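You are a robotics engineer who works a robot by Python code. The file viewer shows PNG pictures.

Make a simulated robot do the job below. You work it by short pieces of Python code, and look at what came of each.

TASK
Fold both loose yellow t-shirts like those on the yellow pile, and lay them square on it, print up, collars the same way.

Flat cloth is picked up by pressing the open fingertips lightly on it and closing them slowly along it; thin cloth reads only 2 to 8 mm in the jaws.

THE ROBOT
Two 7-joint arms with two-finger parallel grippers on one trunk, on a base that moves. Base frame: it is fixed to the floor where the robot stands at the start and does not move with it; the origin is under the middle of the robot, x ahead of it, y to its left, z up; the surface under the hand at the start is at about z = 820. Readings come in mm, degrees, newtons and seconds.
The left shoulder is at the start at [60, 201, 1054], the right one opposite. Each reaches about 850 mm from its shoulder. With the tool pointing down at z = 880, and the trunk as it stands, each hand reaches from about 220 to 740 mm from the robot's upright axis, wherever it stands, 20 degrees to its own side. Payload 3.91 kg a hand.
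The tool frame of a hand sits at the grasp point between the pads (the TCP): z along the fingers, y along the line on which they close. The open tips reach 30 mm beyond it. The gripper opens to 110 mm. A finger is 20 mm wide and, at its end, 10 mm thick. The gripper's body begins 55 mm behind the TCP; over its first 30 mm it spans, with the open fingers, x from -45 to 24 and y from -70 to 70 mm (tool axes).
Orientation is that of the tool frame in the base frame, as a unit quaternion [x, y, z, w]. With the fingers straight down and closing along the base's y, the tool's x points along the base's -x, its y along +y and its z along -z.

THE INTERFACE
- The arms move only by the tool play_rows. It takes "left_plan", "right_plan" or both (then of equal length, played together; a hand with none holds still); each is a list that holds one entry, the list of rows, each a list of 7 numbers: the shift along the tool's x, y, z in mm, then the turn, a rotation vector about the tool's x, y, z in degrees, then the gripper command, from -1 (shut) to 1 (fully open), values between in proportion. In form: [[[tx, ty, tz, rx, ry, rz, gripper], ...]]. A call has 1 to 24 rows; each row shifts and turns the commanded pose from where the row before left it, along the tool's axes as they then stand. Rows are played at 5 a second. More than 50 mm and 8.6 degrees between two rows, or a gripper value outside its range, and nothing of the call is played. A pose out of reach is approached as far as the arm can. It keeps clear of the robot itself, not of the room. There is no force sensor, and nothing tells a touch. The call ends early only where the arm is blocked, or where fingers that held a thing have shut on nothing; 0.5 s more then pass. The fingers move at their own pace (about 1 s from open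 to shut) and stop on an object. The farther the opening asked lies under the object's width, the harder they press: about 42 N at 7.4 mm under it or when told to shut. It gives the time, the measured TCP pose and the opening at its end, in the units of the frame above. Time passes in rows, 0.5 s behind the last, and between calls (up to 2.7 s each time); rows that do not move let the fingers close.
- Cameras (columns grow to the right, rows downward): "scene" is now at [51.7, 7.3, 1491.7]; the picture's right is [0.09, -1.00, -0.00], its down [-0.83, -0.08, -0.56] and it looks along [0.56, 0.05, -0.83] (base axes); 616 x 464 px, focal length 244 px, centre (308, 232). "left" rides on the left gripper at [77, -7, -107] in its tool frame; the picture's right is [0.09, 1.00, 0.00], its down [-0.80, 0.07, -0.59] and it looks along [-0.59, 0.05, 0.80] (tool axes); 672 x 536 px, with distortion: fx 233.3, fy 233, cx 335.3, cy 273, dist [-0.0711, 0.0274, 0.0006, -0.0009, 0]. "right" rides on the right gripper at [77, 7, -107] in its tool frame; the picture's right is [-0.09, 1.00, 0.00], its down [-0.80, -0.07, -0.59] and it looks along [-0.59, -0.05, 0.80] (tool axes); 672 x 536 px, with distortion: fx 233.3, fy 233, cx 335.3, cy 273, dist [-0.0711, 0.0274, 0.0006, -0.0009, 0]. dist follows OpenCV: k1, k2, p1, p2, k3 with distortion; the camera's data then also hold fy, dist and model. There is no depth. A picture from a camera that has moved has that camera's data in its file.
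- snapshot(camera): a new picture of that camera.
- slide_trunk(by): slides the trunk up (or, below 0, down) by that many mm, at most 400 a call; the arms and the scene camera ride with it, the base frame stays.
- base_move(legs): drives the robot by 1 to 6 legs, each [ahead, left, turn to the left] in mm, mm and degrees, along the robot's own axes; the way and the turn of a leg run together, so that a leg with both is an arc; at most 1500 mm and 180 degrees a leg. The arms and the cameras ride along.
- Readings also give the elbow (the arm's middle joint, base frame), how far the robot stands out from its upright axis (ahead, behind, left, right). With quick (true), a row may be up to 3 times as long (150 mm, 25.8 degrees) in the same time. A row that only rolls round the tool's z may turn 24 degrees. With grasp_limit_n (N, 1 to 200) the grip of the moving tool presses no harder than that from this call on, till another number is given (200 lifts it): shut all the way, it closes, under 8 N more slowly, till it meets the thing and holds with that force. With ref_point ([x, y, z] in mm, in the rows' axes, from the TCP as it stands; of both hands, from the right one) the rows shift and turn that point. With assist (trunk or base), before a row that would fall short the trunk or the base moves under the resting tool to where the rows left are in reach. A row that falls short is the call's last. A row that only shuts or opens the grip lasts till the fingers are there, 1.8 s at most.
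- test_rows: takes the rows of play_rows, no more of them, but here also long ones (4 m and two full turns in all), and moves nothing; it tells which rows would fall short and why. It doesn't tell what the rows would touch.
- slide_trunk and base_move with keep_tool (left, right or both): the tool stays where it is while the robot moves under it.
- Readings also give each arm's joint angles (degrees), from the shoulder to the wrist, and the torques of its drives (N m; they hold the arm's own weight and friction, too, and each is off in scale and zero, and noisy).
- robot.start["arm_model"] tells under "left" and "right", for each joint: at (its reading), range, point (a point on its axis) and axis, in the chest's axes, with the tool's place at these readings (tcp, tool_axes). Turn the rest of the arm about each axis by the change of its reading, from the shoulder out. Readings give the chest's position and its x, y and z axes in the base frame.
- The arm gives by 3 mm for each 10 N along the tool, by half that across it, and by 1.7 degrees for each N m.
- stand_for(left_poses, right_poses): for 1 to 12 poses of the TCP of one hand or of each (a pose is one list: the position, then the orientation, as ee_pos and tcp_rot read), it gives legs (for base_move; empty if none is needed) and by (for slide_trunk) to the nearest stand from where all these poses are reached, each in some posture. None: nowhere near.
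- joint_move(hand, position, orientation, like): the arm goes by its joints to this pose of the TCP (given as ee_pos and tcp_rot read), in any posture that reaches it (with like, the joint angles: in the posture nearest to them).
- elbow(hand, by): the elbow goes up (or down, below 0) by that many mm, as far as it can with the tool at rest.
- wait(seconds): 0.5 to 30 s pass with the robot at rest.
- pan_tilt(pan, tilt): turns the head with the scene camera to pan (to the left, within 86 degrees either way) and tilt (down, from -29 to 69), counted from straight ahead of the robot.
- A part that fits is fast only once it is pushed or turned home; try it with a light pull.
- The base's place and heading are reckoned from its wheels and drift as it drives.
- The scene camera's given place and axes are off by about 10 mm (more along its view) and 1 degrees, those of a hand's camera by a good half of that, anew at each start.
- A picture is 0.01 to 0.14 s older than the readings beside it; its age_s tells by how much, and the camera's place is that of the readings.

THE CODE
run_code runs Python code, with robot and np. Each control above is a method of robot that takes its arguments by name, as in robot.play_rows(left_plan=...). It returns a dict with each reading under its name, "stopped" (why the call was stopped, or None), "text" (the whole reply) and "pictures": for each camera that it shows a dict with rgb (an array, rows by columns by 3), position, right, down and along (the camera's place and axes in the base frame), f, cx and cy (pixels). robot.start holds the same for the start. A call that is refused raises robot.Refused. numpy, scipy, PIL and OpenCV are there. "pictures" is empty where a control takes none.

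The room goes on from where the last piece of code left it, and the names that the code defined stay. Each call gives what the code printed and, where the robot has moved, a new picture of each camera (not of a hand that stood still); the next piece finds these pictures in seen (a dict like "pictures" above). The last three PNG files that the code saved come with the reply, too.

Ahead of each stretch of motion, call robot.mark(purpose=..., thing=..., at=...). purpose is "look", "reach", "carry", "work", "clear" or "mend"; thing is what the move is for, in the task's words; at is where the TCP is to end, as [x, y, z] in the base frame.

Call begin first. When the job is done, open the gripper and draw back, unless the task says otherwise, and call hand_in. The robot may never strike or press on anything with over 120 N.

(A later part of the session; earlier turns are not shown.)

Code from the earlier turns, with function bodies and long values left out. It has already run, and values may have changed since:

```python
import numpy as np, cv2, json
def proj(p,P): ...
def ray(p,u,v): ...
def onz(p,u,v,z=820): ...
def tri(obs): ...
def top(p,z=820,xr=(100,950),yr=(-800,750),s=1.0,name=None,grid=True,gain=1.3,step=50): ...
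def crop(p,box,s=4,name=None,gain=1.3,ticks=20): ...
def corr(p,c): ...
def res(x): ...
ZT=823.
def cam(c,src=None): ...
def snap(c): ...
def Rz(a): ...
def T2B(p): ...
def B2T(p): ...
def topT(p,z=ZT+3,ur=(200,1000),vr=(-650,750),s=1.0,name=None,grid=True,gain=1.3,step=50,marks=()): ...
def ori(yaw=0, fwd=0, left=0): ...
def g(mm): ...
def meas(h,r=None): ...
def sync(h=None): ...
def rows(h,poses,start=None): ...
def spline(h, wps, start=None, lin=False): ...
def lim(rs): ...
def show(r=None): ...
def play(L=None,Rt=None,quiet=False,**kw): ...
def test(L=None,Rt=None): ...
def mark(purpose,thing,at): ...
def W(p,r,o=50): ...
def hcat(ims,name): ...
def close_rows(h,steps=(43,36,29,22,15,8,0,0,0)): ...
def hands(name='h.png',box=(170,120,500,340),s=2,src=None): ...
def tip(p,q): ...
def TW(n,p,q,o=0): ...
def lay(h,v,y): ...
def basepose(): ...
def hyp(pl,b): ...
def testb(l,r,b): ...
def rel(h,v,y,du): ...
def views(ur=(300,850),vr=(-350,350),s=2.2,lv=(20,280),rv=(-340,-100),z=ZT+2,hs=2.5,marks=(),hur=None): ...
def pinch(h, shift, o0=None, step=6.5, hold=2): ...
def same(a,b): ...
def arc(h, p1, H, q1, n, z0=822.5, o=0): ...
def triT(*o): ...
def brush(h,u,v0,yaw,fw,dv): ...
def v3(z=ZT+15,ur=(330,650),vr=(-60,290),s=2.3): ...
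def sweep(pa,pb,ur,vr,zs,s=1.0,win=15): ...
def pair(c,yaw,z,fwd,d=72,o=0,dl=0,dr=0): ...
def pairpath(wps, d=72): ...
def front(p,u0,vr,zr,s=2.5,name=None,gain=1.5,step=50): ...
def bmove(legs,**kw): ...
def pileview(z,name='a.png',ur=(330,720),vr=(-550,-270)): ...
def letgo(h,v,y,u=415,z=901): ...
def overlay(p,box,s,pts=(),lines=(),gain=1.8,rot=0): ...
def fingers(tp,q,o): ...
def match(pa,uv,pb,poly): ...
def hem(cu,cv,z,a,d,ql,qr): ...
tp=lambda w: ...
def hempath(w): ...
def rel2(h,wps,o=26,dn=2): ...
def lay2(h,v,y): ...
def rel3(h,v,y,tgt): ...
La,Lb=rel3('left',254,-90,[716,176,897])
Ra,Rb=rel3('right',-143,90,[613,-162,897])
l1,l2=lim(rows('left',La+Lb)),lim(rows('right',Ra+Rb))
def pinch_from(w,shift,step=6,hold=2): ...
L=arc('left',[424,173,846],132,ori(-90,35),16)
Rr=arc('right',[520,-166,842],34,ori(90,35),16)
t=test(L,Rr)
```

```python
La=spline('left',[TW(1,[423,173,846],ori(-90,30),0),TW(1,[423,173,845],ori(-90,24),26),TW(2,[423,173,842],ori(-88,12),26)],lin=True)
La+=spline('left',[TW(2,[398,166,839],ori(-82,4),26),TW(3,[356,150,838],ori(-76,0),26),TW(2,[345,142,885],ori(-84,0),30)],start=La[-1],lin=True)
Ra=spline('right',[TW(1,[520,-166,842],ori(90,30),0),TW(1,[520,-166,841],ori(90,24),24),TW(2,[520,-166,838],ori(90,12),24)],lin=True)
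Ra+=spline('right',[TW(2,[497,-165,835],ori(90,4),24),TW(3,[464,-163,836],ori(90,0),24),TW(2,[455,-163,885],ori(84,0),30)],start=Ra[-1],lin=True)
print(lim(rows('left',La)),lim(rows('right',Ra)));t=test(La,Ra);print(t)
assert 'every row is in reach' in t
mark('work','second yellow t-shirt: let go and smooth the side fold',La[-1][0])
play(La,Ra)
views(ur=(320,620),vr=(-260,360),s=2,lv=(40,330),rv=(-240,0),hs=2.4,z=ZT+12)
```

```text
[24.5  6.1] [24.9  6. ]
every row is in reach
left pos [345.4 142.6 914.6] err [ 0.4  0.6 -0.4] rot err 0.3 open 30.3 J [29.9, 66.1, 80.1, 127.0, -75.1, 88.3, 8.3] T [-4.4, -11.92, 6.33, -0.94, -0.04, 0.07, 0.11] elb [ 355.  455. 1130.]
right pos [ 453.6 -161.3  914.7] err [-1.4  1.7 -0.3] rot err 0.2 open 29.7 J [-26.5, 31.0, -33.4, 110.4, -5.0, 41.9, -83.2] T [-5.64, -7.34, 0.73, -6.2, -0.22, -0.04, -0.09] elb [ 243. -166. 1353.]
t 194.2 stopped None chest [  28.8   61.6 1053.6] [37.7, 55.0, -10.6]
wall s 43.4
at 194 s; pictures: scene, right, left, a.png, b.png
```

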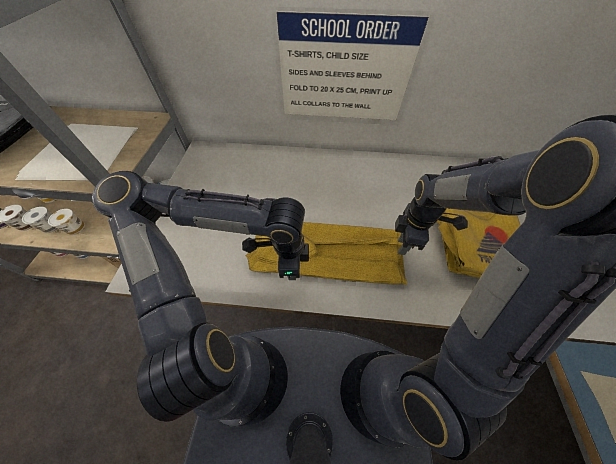

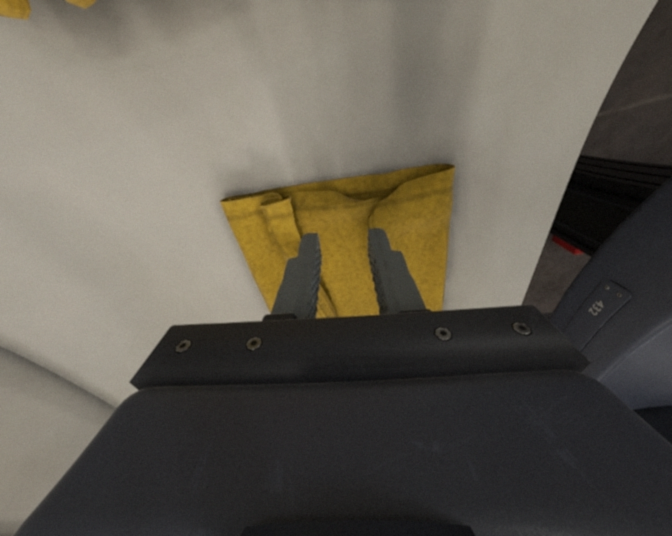

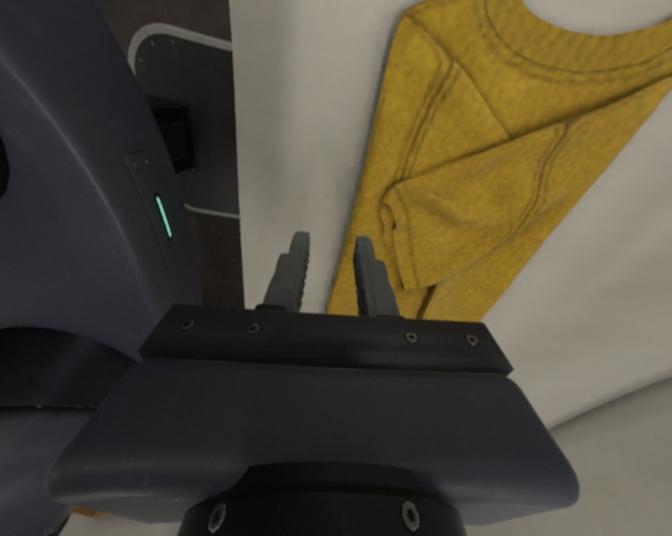

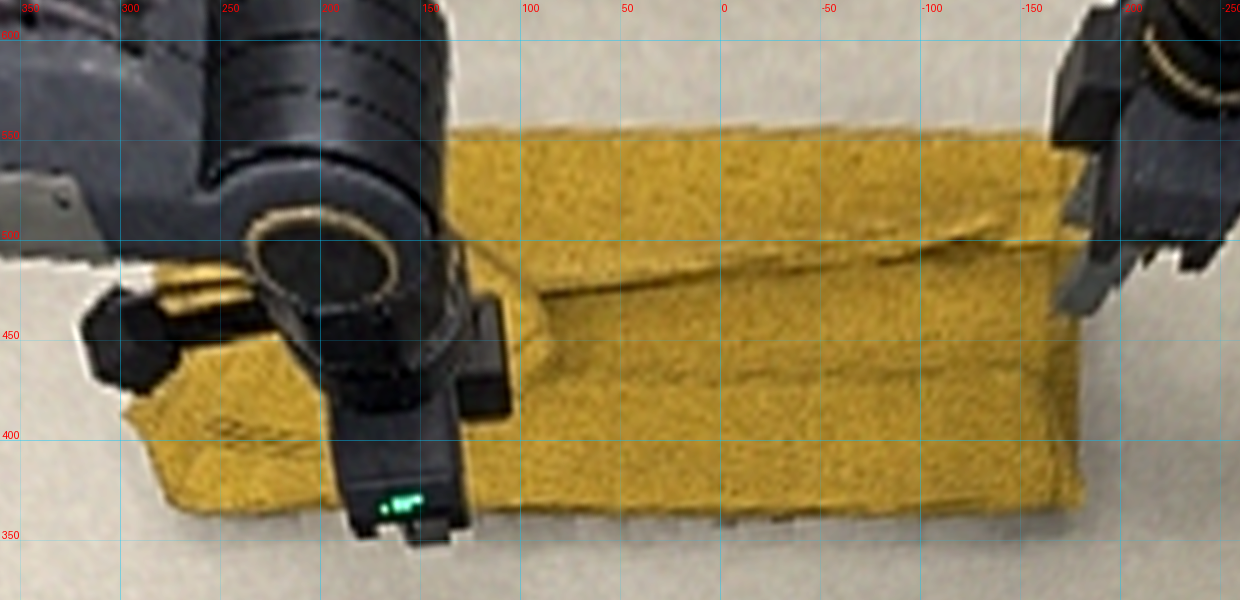

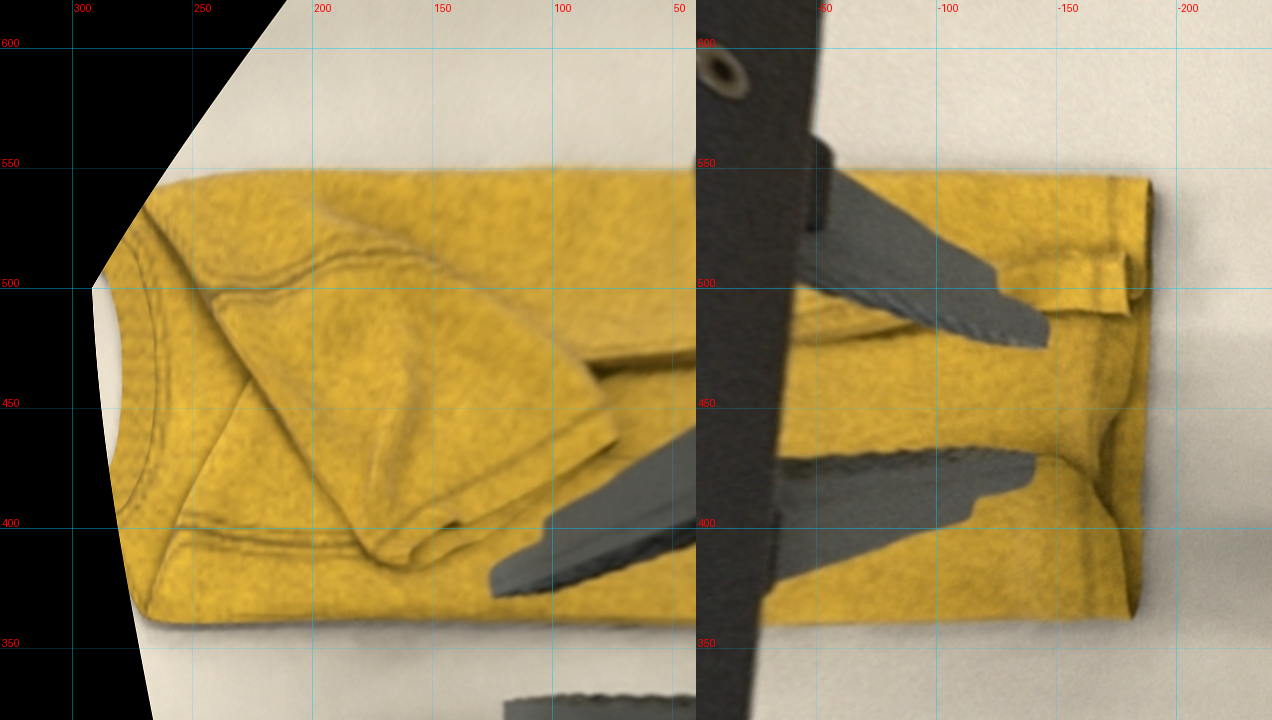

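```python
L=spline('left',[(5,[450,70,935],ori(-114,0,2),36),(5,[520,-70,925],ori(-150,0,4),42),(4,[527,-163,893],ori(-179,0,5),42)])
Rr=spline('right',[(5,[410,-175,925],ori(52,1,2),36),(5,[385,-168,915],ori(20,3,4),42),(4,[384,-160,893],ori(0,4,5),42)])
print(lim(rows('left',L)),lim(rows('right',Rr)));t=test(L,Rr);print(t)
assert 'every row is in reach' in t
mark('reach','second yellow t-shirt: hem',L[-1][0])
play(L,Rr)
hcat([topT(snap('left'),z=ZT+4,ur=(330,600),vr=(-230,-60),s=3.4,gain=1.5,step=10),topT(snap('right'),z=ZT+4,ur=(330,600),vr=(-230,-60),s=3.4,gain=1.5,step=10)],'b.png')
topT(snap('scene'),z=ZT+6,ur=(320,620),vr=(-260,360),s=2,name='a.png')
```

```text
[34.8  7.3] [12.   6.4]
every row is in reach
left pos [ 527.4 -161.9  892.2] err [ 0.4  1.1 -0.8] rot err 0.2 open 41.1 J [-29.8, 94.6, 68.2, 32.5, -85.9, 96.6, -116.9] T [-6.97, -22.92, 4.45, 0.02, -0.01, 0.19, -0.02] elb [ 379.   96. 1086.]
right pos [ 383.6 -158.1  891.8] err [-0.4  1.9 -1.2] rot err 0.3 open 41.7 J [-39.1, 29.1, -51.1, 128.2, 17.7, 27.3, -22.9] T [-4.89, -4.66, -0.42, -4.31, -0.05, -0.09, -0.09] elb [ 214. -144. 1367.]
t 198.2 stopped None chest [  28.8   60.5 1053.8] [37.7, 55.0, -10.6]
wall s 4.0
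at 198 s; pictures: scene, right, left, b.png, a.png
```

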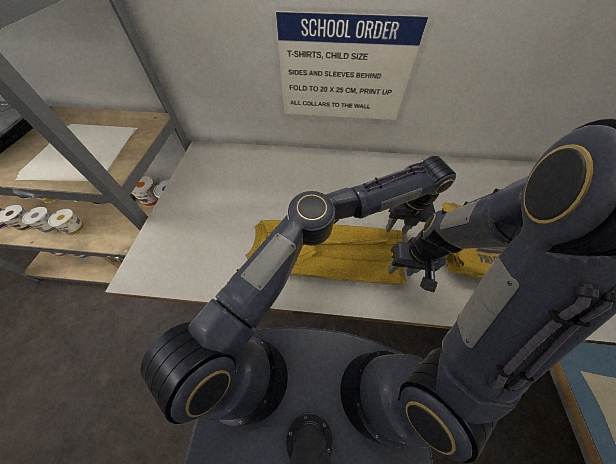

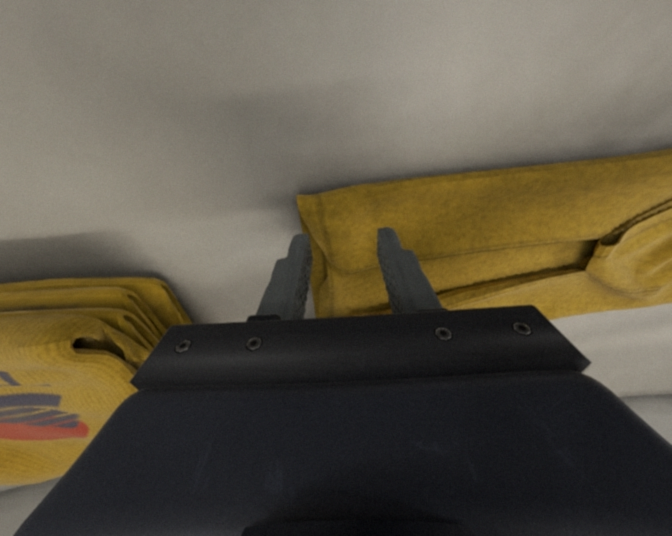

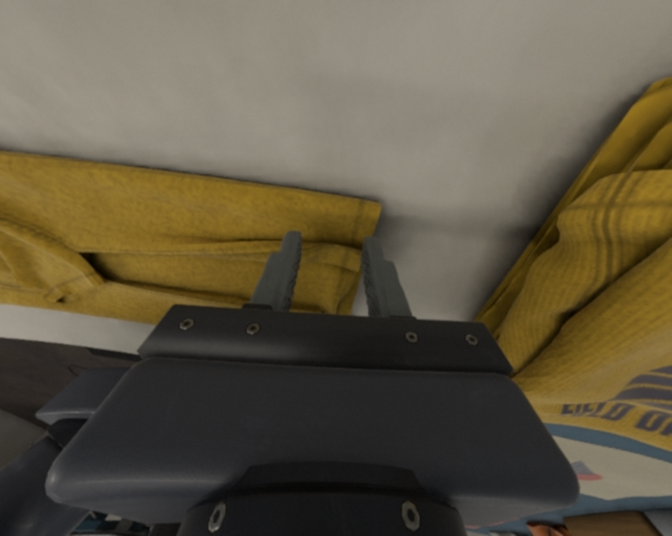

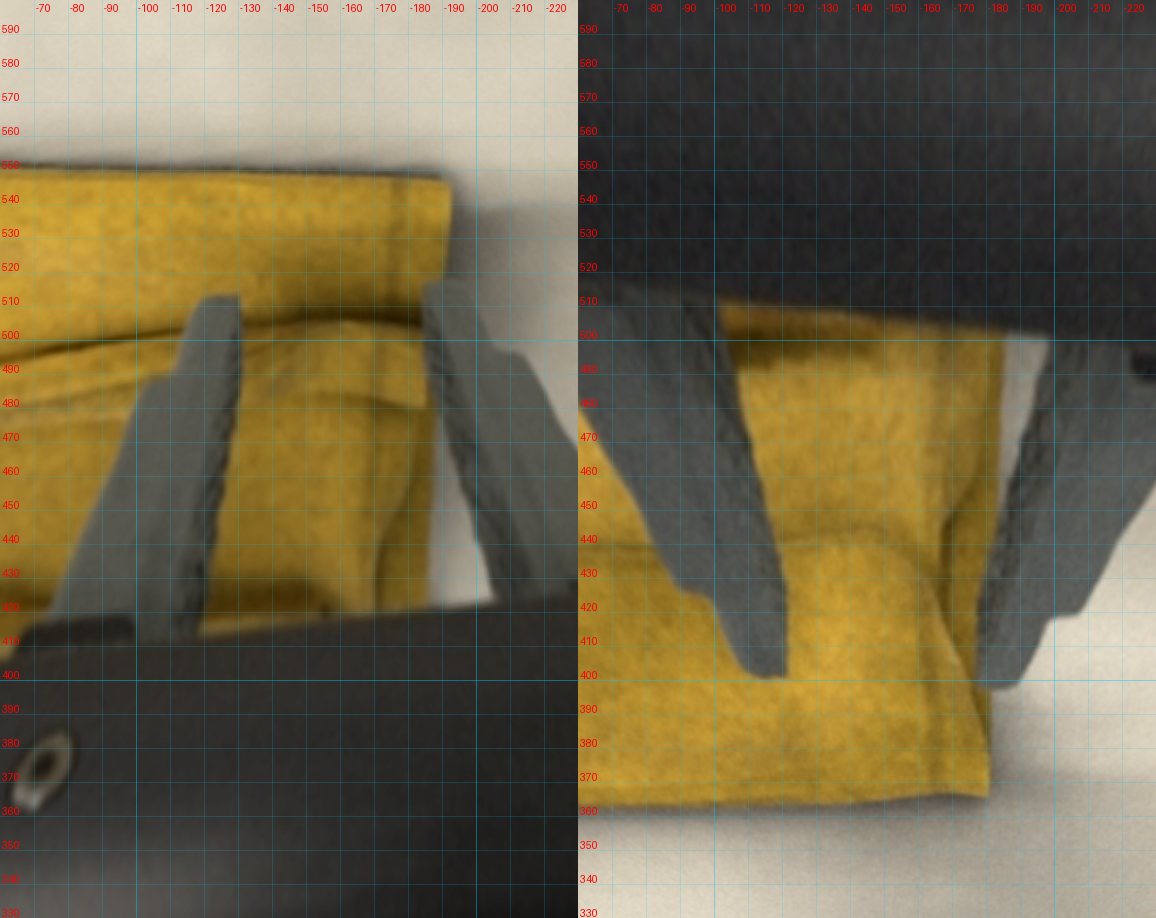

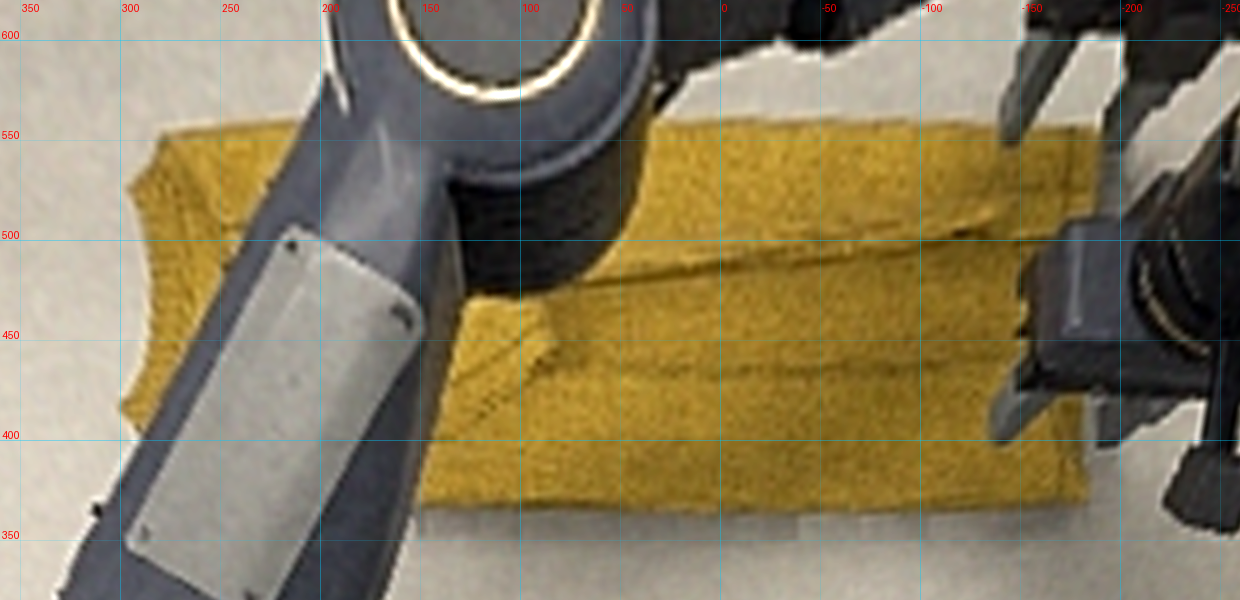

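```python
ql=ori(-179,0,5);qr=ori(0,4,5)
L=spline('left',[TW(2,[528,-166,835],ql,44),TW(2,[528,-166,820],ql,44)])
Rr=spline('right',[TW(2,[387,-159,835],qr,44),TW(2,[387,-159,820.3],qr,44)])
L+= [L[-1]]; Rr+=[Rr[-1]]
L+=pinch_from(L[-1],[0,14,0],step=6.5);Rr+=pinch_from(Rr[-1],[0,14,0],step=6.5)
t=test(L,Rr);print(t)
assert 'every row is in reach' in t
mark('reach','second yellow t-shirt: hem',L[-1][0])
play(L,Rr)
hands('h.png',box=(240,150,440,330),s=3)
```

```text
every row is in reach
left pos [ 527.9 -155.4  854.9] err [-0.1 -0.8  5. ] rot err 0.3 open 6.9 J [-26.4, 97.7, 69.2, 36.1, -89.0, 93.6, -115.7] T [-2.48, -14.26, 1.23, 0.1, -0.36, 0.65, -0.01] elb [ 387.  108. 1063.]
right pos [ 384.9 -147.2  853.1] err [0.  0.4 3. ] rot err 0.4 open 6.6 J [-30.2, 35.2, -41.1, 128.6, 23.4, 19.1, -26.6] T [-4.14, -3.86, 1.3, -0.64, 0.02, 0.17, -0.12] elb [ 255. -142. 1347.]
t 200.8 stopped None chest [  27.6   60.5 1053.9] [37.7, 55.0, -10.6]
wall s 46.5
at 201 s; pictures: scene, right, left, h.png
```

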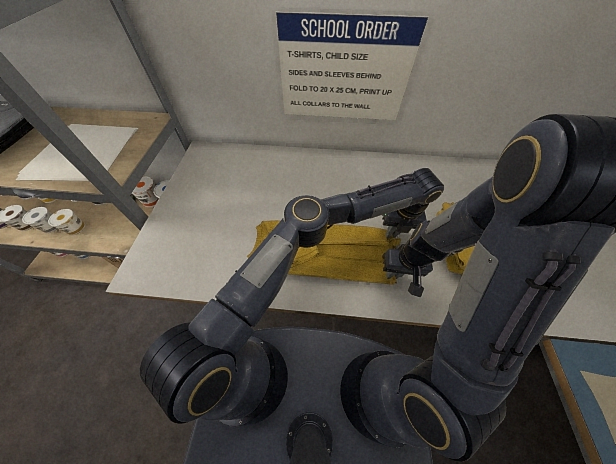

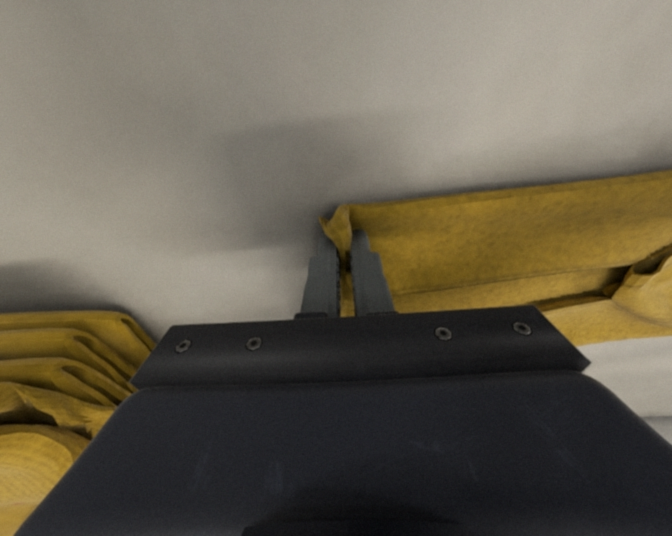

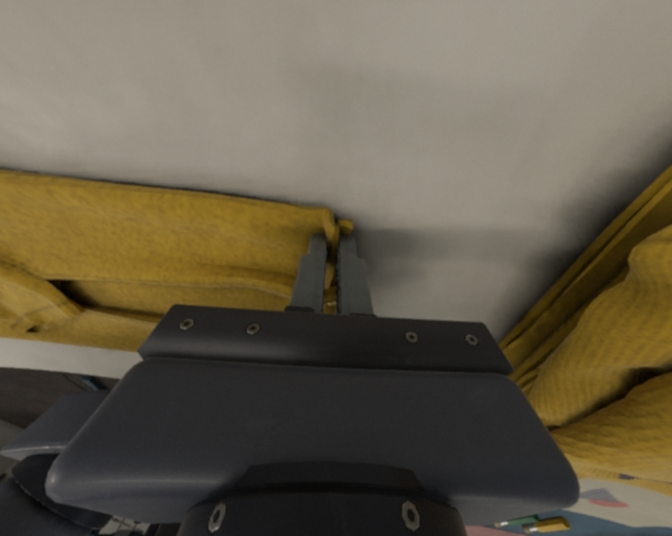

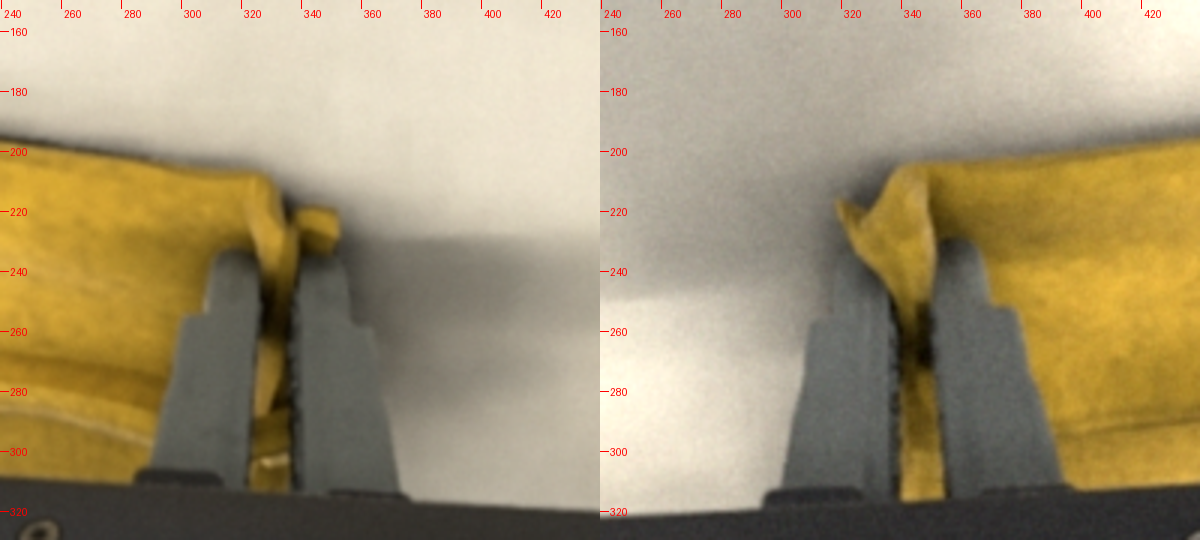

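```python
L=arc('left',[528,237,853],158,ori(-179,0,-30),18,z0=824)
Rr=arc('right',[387,229,853],158,ori(0,8,-30),18,z0=823)
print(lim(rows('left',L)),lim(rows('right',Rr)));t=test(L,Rr);print(t)
for a,b in list(zip(L,Rr))[::3]: print(np.round(tp(a)),np.round(tp(b)))
```

```text
[39.3  1.9] [37.9  2. ]
every row is in reach
[ 528. -150.  846.] [ 387. -143.  845.]
[ 528. -115.  919.] [ 387. -110.  918.]
[528. -32. 979.] [387. -29. 978.]
[528.  80. 996.] [387.  78. 996.]
[528. 178. 962.] [387. 172. 962.]
[528. 229. 897.] [387. 221. 897.]
at 201 s; pictures: scene
```

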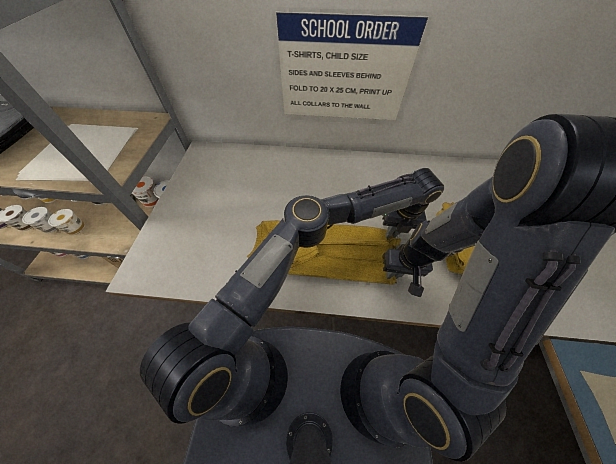

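```python
mark('work','second yellow t-shirt: fold the hem up to the shoulders',L[-1][0])
play(L,Rr)
v3(z=ZT+15,ur=(310,620),vr=(-10,350),s=1.9)
```

```text
left pos [527.6 253.8 879.2] err [-0.4  1.8  0.2] rot err 0.3 open 6.3 J [54.9, 85.8, 92.2, 92.9, -78.3, 86.0, -141.1] T [-5.73, -15.53, 8.44, 1.41, 0.44, -0.43, -0.01] elb [280. 530. 983.]
right pos [383.5 245.6 878.7] err [ 0.5  1.6 -0. ] rot err 0.3 open 6.3 J [-82.2, 86.9, -46.8, 63.2, 16.0, 79.9, 47.6] T [-3.64, -15.47, -5.6, -5.02, -0.91, 0.2, -0.17] elb [ 132.  167. 1186.]
t 205.7 stopped None chest [  28.4   63.7 1053.8] [37.7, 55.0, -10.6]
wall s 110.9
at 206 s; pictures: scene, right, left, a.png, b.png
```

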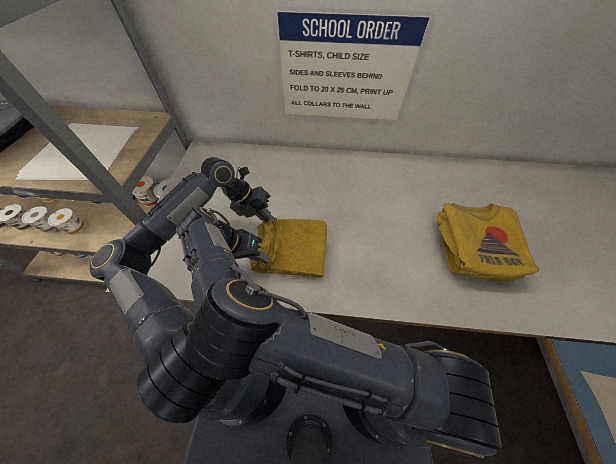

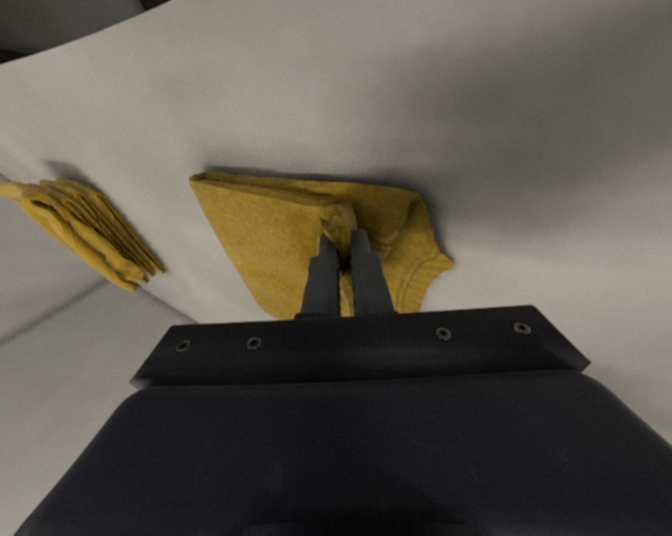

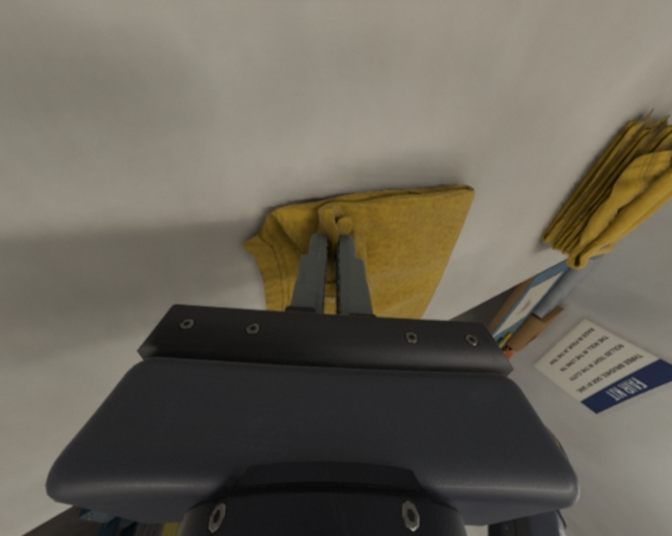

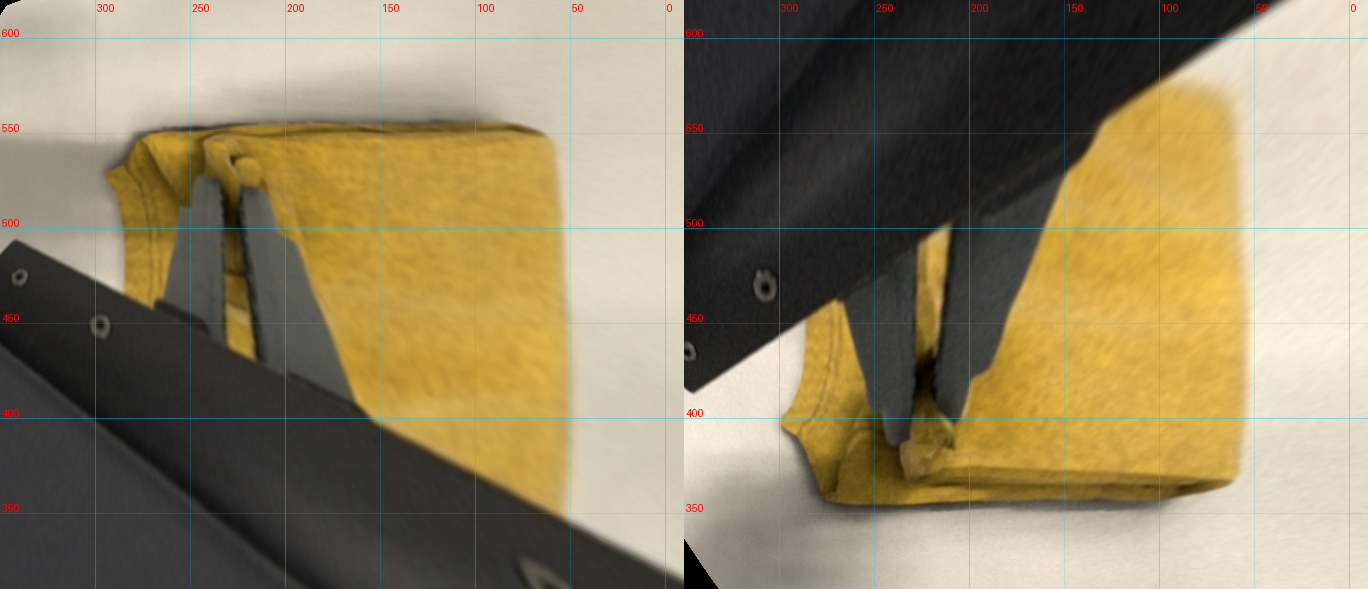

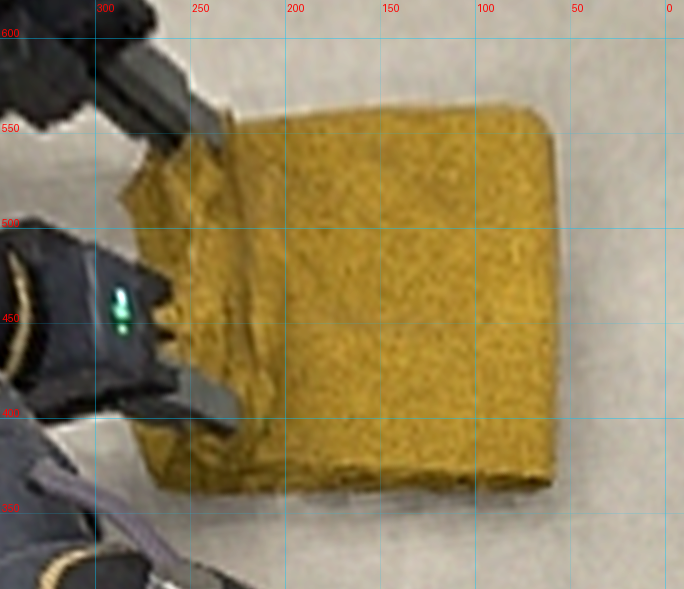

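```python
def brush2(h,u,v0,yaw,fw,ve):
    o=lambda le: ori(yaw,fw,le)
    a=spline(h,[TW(2,[u,v0+2,850],o(-22),0),TW(1,[u,v0+2,850],o(-17),36),TW(2,[u,v0+2,848],o(-10),36)],lin=True)
    a+=spline(h,[TW(4,[u,ve,845],o(-6),36),TW(2,[u,ve+4,895],o(-3),36)],start=a[-1],lin=True)
    return a
L=brush2('left',528,237,-179,0,308);Rr=brush2('right',387,229,0,8,302)
print(lim(rows('left',L)),lim(rows('right',Rr)));t=test(L,Rr);print(t)
assert 'every row is in reach' in t
mark('work','second yellow t-shirt: let go and smooth the hem',L[-1][0])
play(L,Rr)
v3(z=ZT+15,ur=(310,620),vr=(-10,350),s=1.9)
```

```text
[25.1  5. ] [25.1  5. ]
every row is in reach
left pos [528.3 315.5 924.8] err [ 0.3  1.9 -0.2] rot err 0.3 open 36.3 J [49.0, 70.9, 86.9, 92.2, -83.6, 98.0, -137.3] T [-5.9, -16.22, 8.15, -0.25, 0.03, -0.03, 0.02] elb [ 296.  527. 1078.]
right pos [383.3 309.3 924.4] err [ 0.5  1.7 -0.3] rot err 0.1 open 36.3 J [-81.7, 74.7, -42.5, 69.5, 25.6, 62.8, 43.9] T [-3.31, -13.96, -4.72, -7.65, -0.41, 0.02, -0.11] elb [ 134.  132. 1251.]
t 211.8 stopped None chest [  28.4   63.5 1056.4] [37.7, 55.0, -10.6]
wall s 64.7
at 212 s; pictures: scene, right, left, a.png, b.png
```

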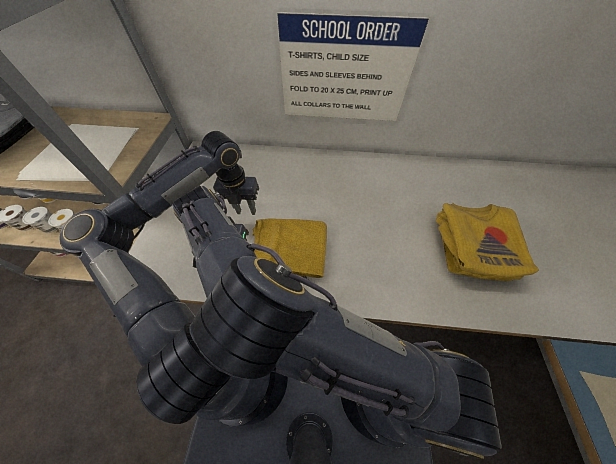

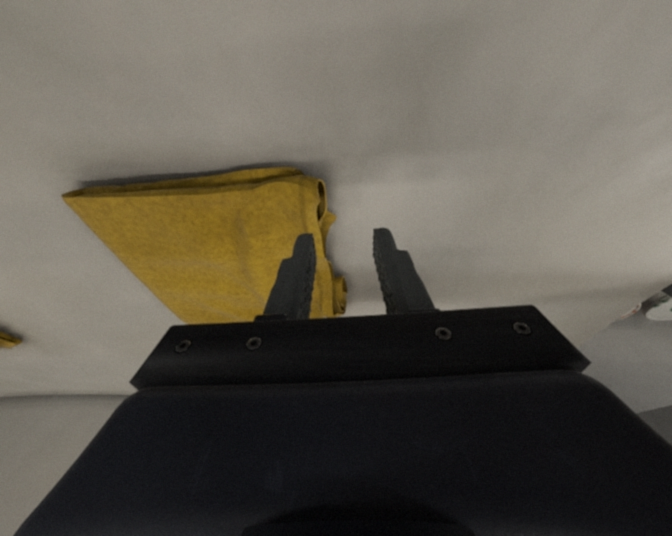

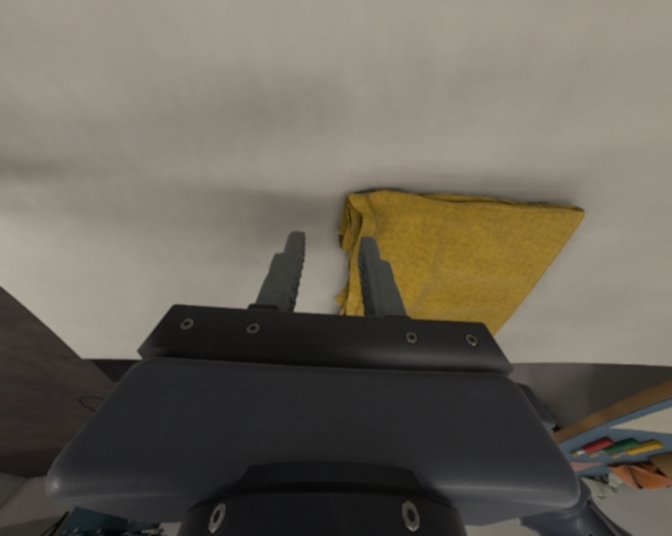

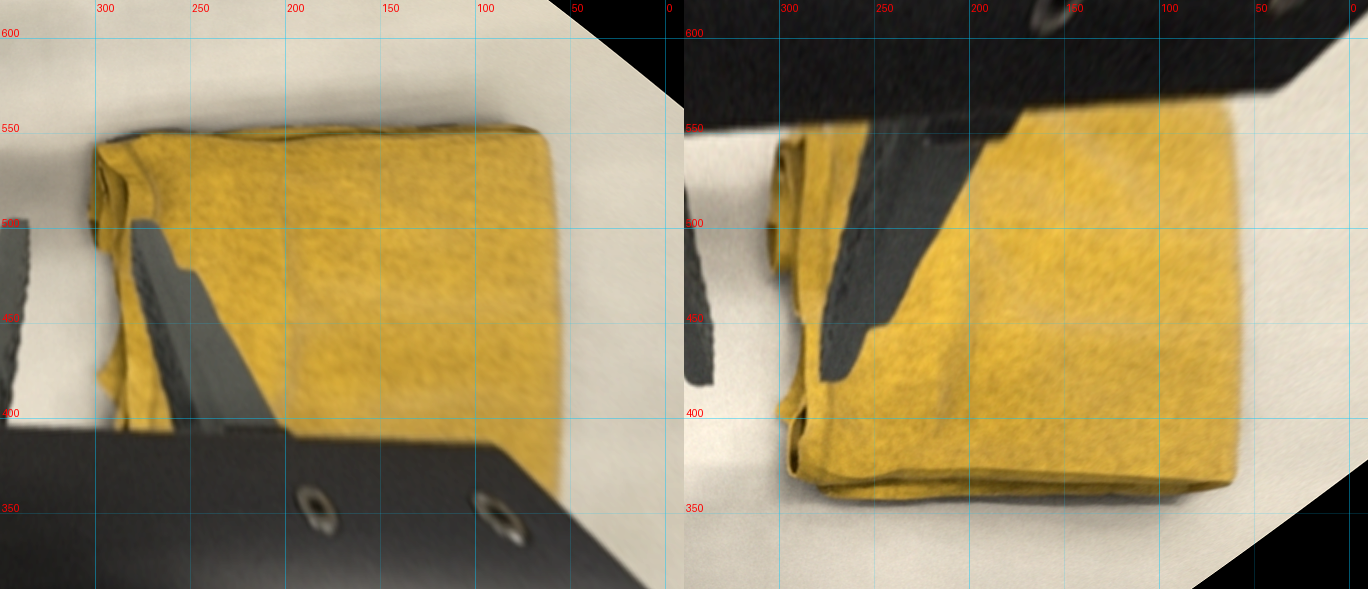

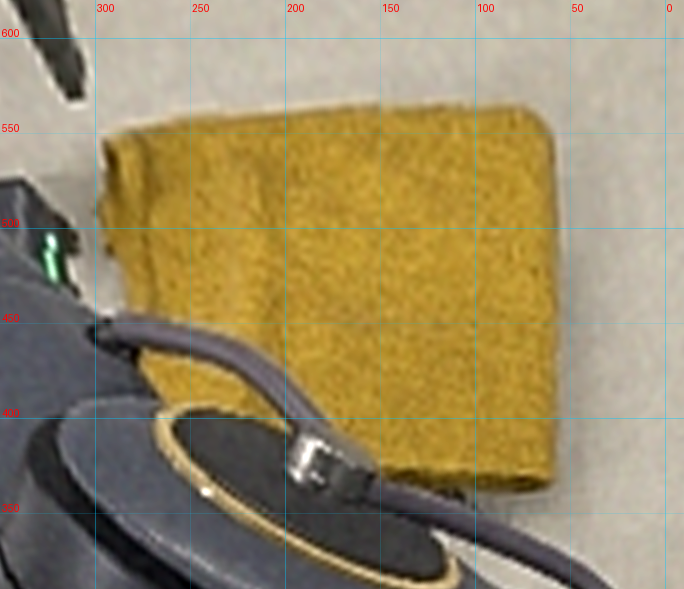

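```python
ql=ori(-179,0,5);qr=ori(0,4,5)
L=spline('left',[TW(4,[528,180,898],ori(-179,0,1),46),TW(4,[528,72,872],ql,48)])
Rr=spline('right',[TW(4,[385,178,898],ori(0,6,1),46),TW(4,[384,71,872],qr,48)])
print(lim(rows('left',L)),lim(rows('right',Rr)));t=test(L,Rr);print(t)
assert 'every row is in reach' in t
mark('reach','second yellow t-shirt: folded end',L[-1][0])
play(L,Rr)
hcat([topT(snap('left'),z=ZT+14,ur=(330,600),vr=(10,190),s=3.4,gain=1.5,step=10),topT(snap('right'),z=ZT+14,ur=(330,600),vr=(10,190),s=3.4,gain=1.5,step=10)],'b.png')
topT(snap('scene'),z=905,ur=(330,720),vr=(-560,-250),s=3,name='a.png')
```

```text
[35.9  1. ] [34.6  1.1]
every row is in reach
left pos [528.4  70.1 901.1] err [ 0.4  0.7 -0.8] rot err 0.2 open 46.5 J [10.7, 79.5, 72.3, 82.0, -85.9, 97.6, -110.4] T [-7.95, -17.65, 7.79, 0.01, -0.17, 0.11, 0.05] elb [ 413.  343. 1091.]
right pos [382.2  68.8 901.5] err [ 0.3  0.4 -0.3] rot err 0.1 open 46.2 J [-68.3, 46.9, -42.0, 116.7, 27.2, 33.6, 10.8] T [-4.43, -8.23, -1.83, -4.97, 0.03, -0.11, -0.14] elb [ 178.   -4. 1349.]
t 213.9 stopped None chest [  28.9   61.8 1053.5] [37.7, 55.0, -10.6]
wall s 6.7
at 214 s; pictures: scene, right, left, b.png, a.png
```

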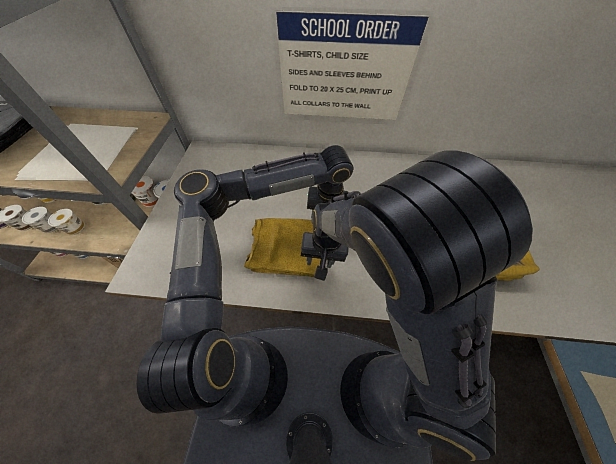

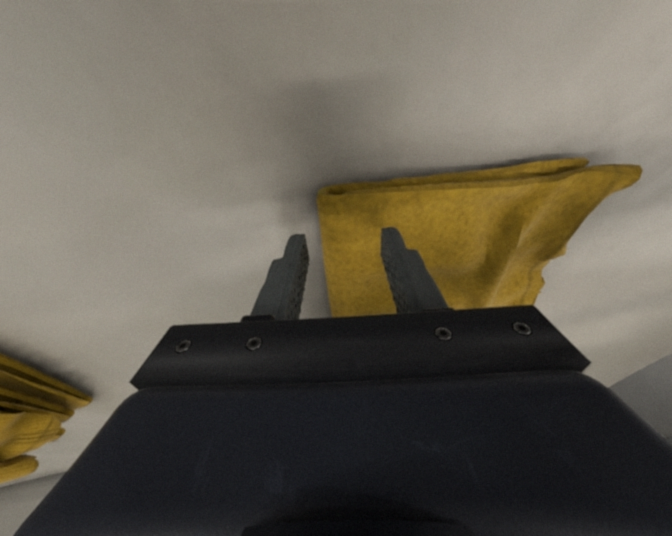

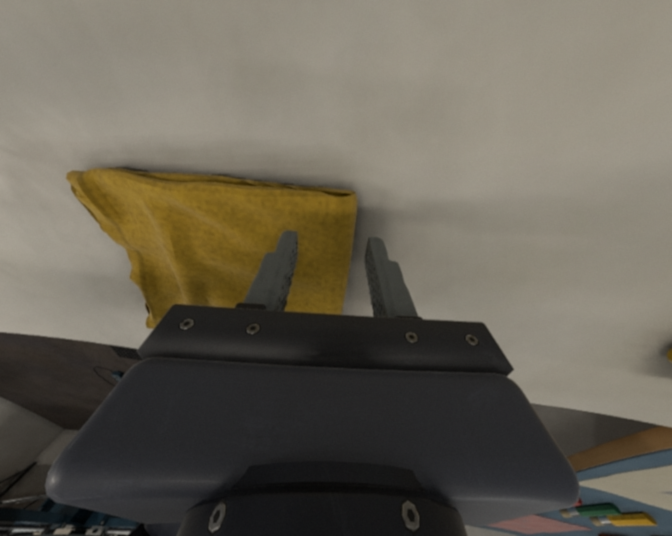

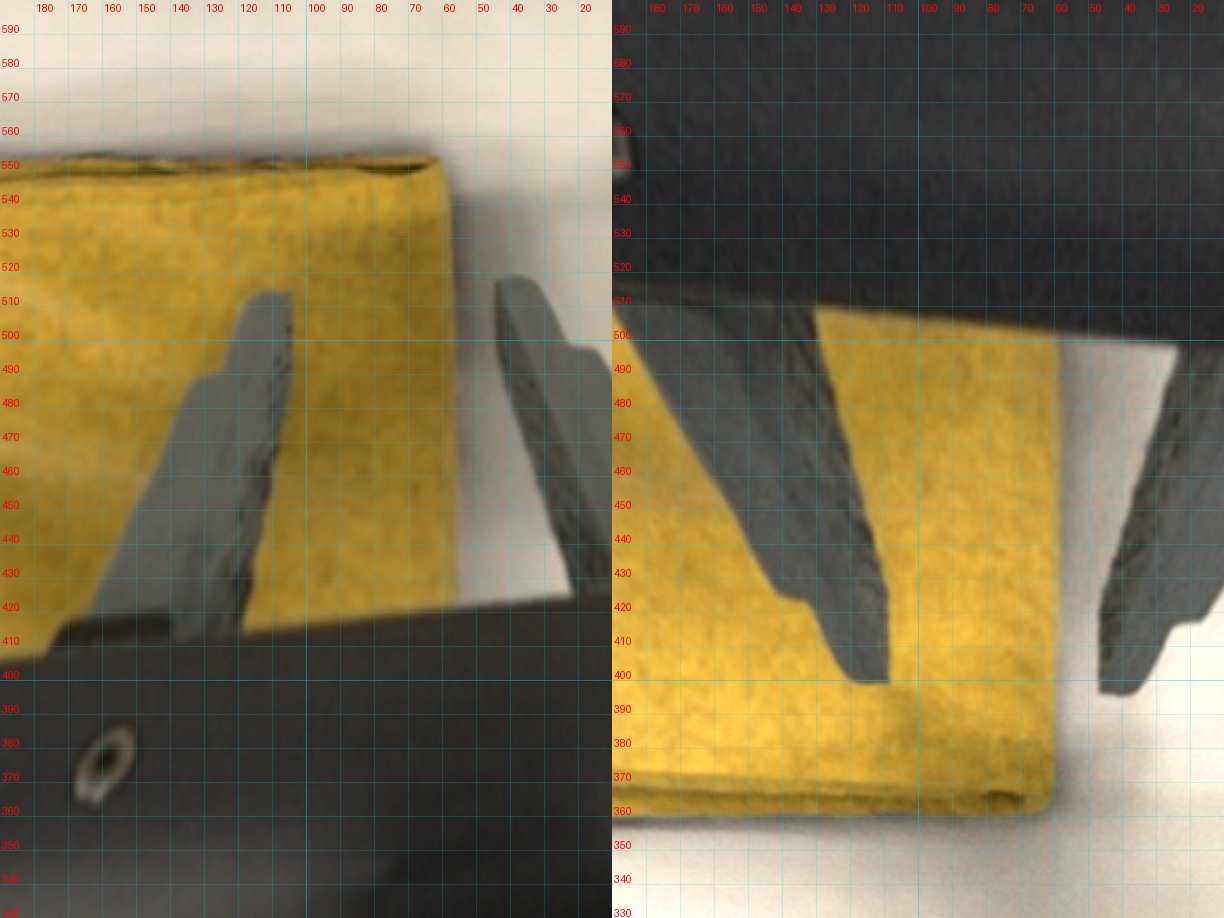

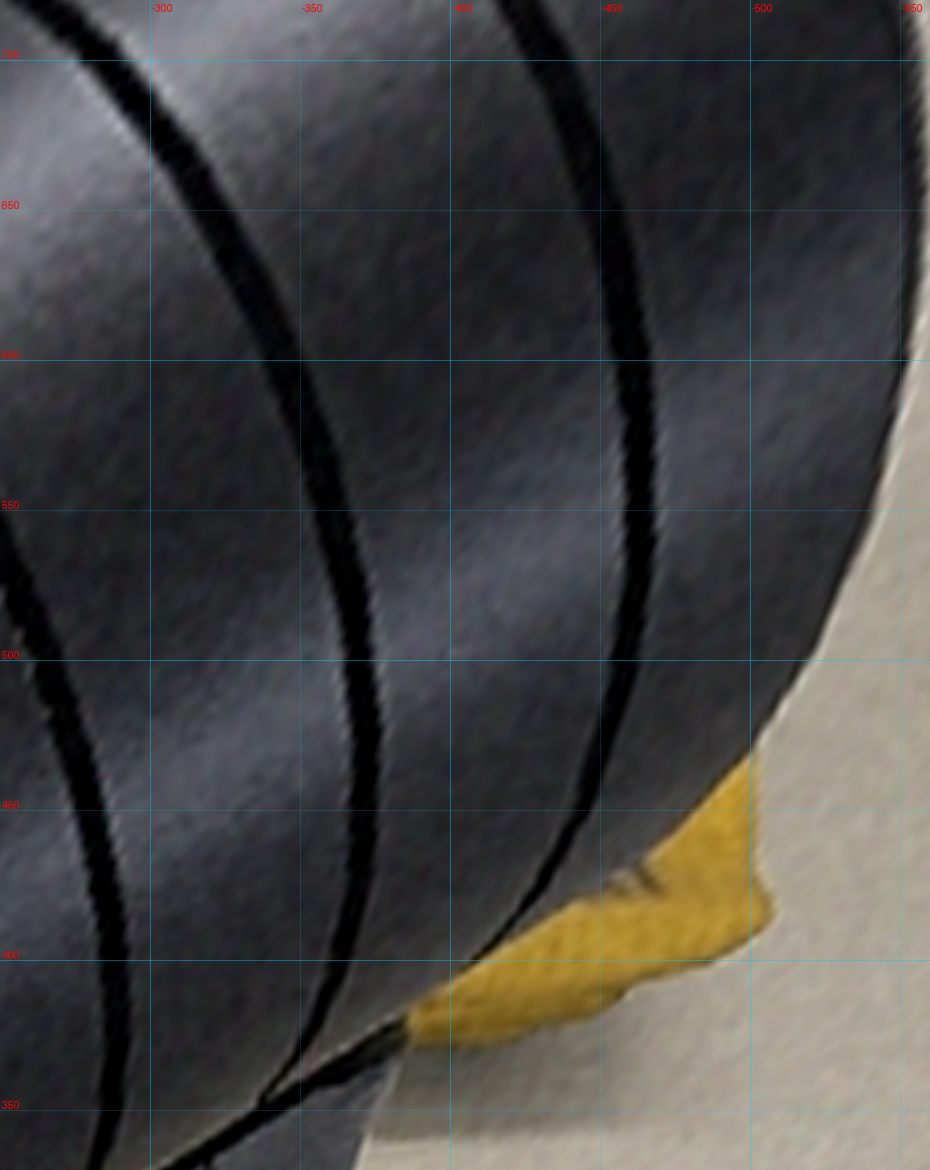

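```python
L=spline('left',[TW(2,[528.5,70,840],ql,48),TW(2,[528.5,70,822.5],ql,48)])
Rr=spline('right',[TW(2,[384.5,72,840],qr,48),TW(2,[384.5,72,822.5],qr,48)])
L+= [L[-1]]; Rr+=[Rr[-1]]
L+=pinch_from(L[-1],[0,14,0],step=7);Rr+=pinch_from(Rr[-1],[0,14,0],step=7)
t=test(L,Rr);print(t)
assert 'every row is in reach' in t
mark('reach','second yellow t-shirt: folded end',L[-1][0])
play(L,Rr)
hands('h.png',box=(240,150,440,330),s=3)
```

```text
every row is in reach
left pos [528.6  80.  856.7] err [ 0.1 -1.3  4.3] rot err 0.2 open 8.1 J [13.4, 82.0, 68.6, 83.7, -88.9, 93.2, -110.6] T [-3.59, -13.62, 3.52, -0.03, -0.43, 0.44, 0.04] elb [ 412.  352. 1070.]
right pos [383.7  83.8 856.1] err [1.3 0.4 3.8] rot err 0.6 open 7.8 J [-63.0, 53.2, -35.0, 115.6, 31.2, 26.3, 8.8] T [-3.0, -6.06, 1.26, -1.3, 0.06, 0.07, -0.13] elb [ 209.   17. 1325.]
t 216.9 stopped None chest [  27.7   61.4 1052. ] [37.7, 54.9, -10.6]
wall s 95.9
at 217 s; pictures: scene, right, left, h.png
```

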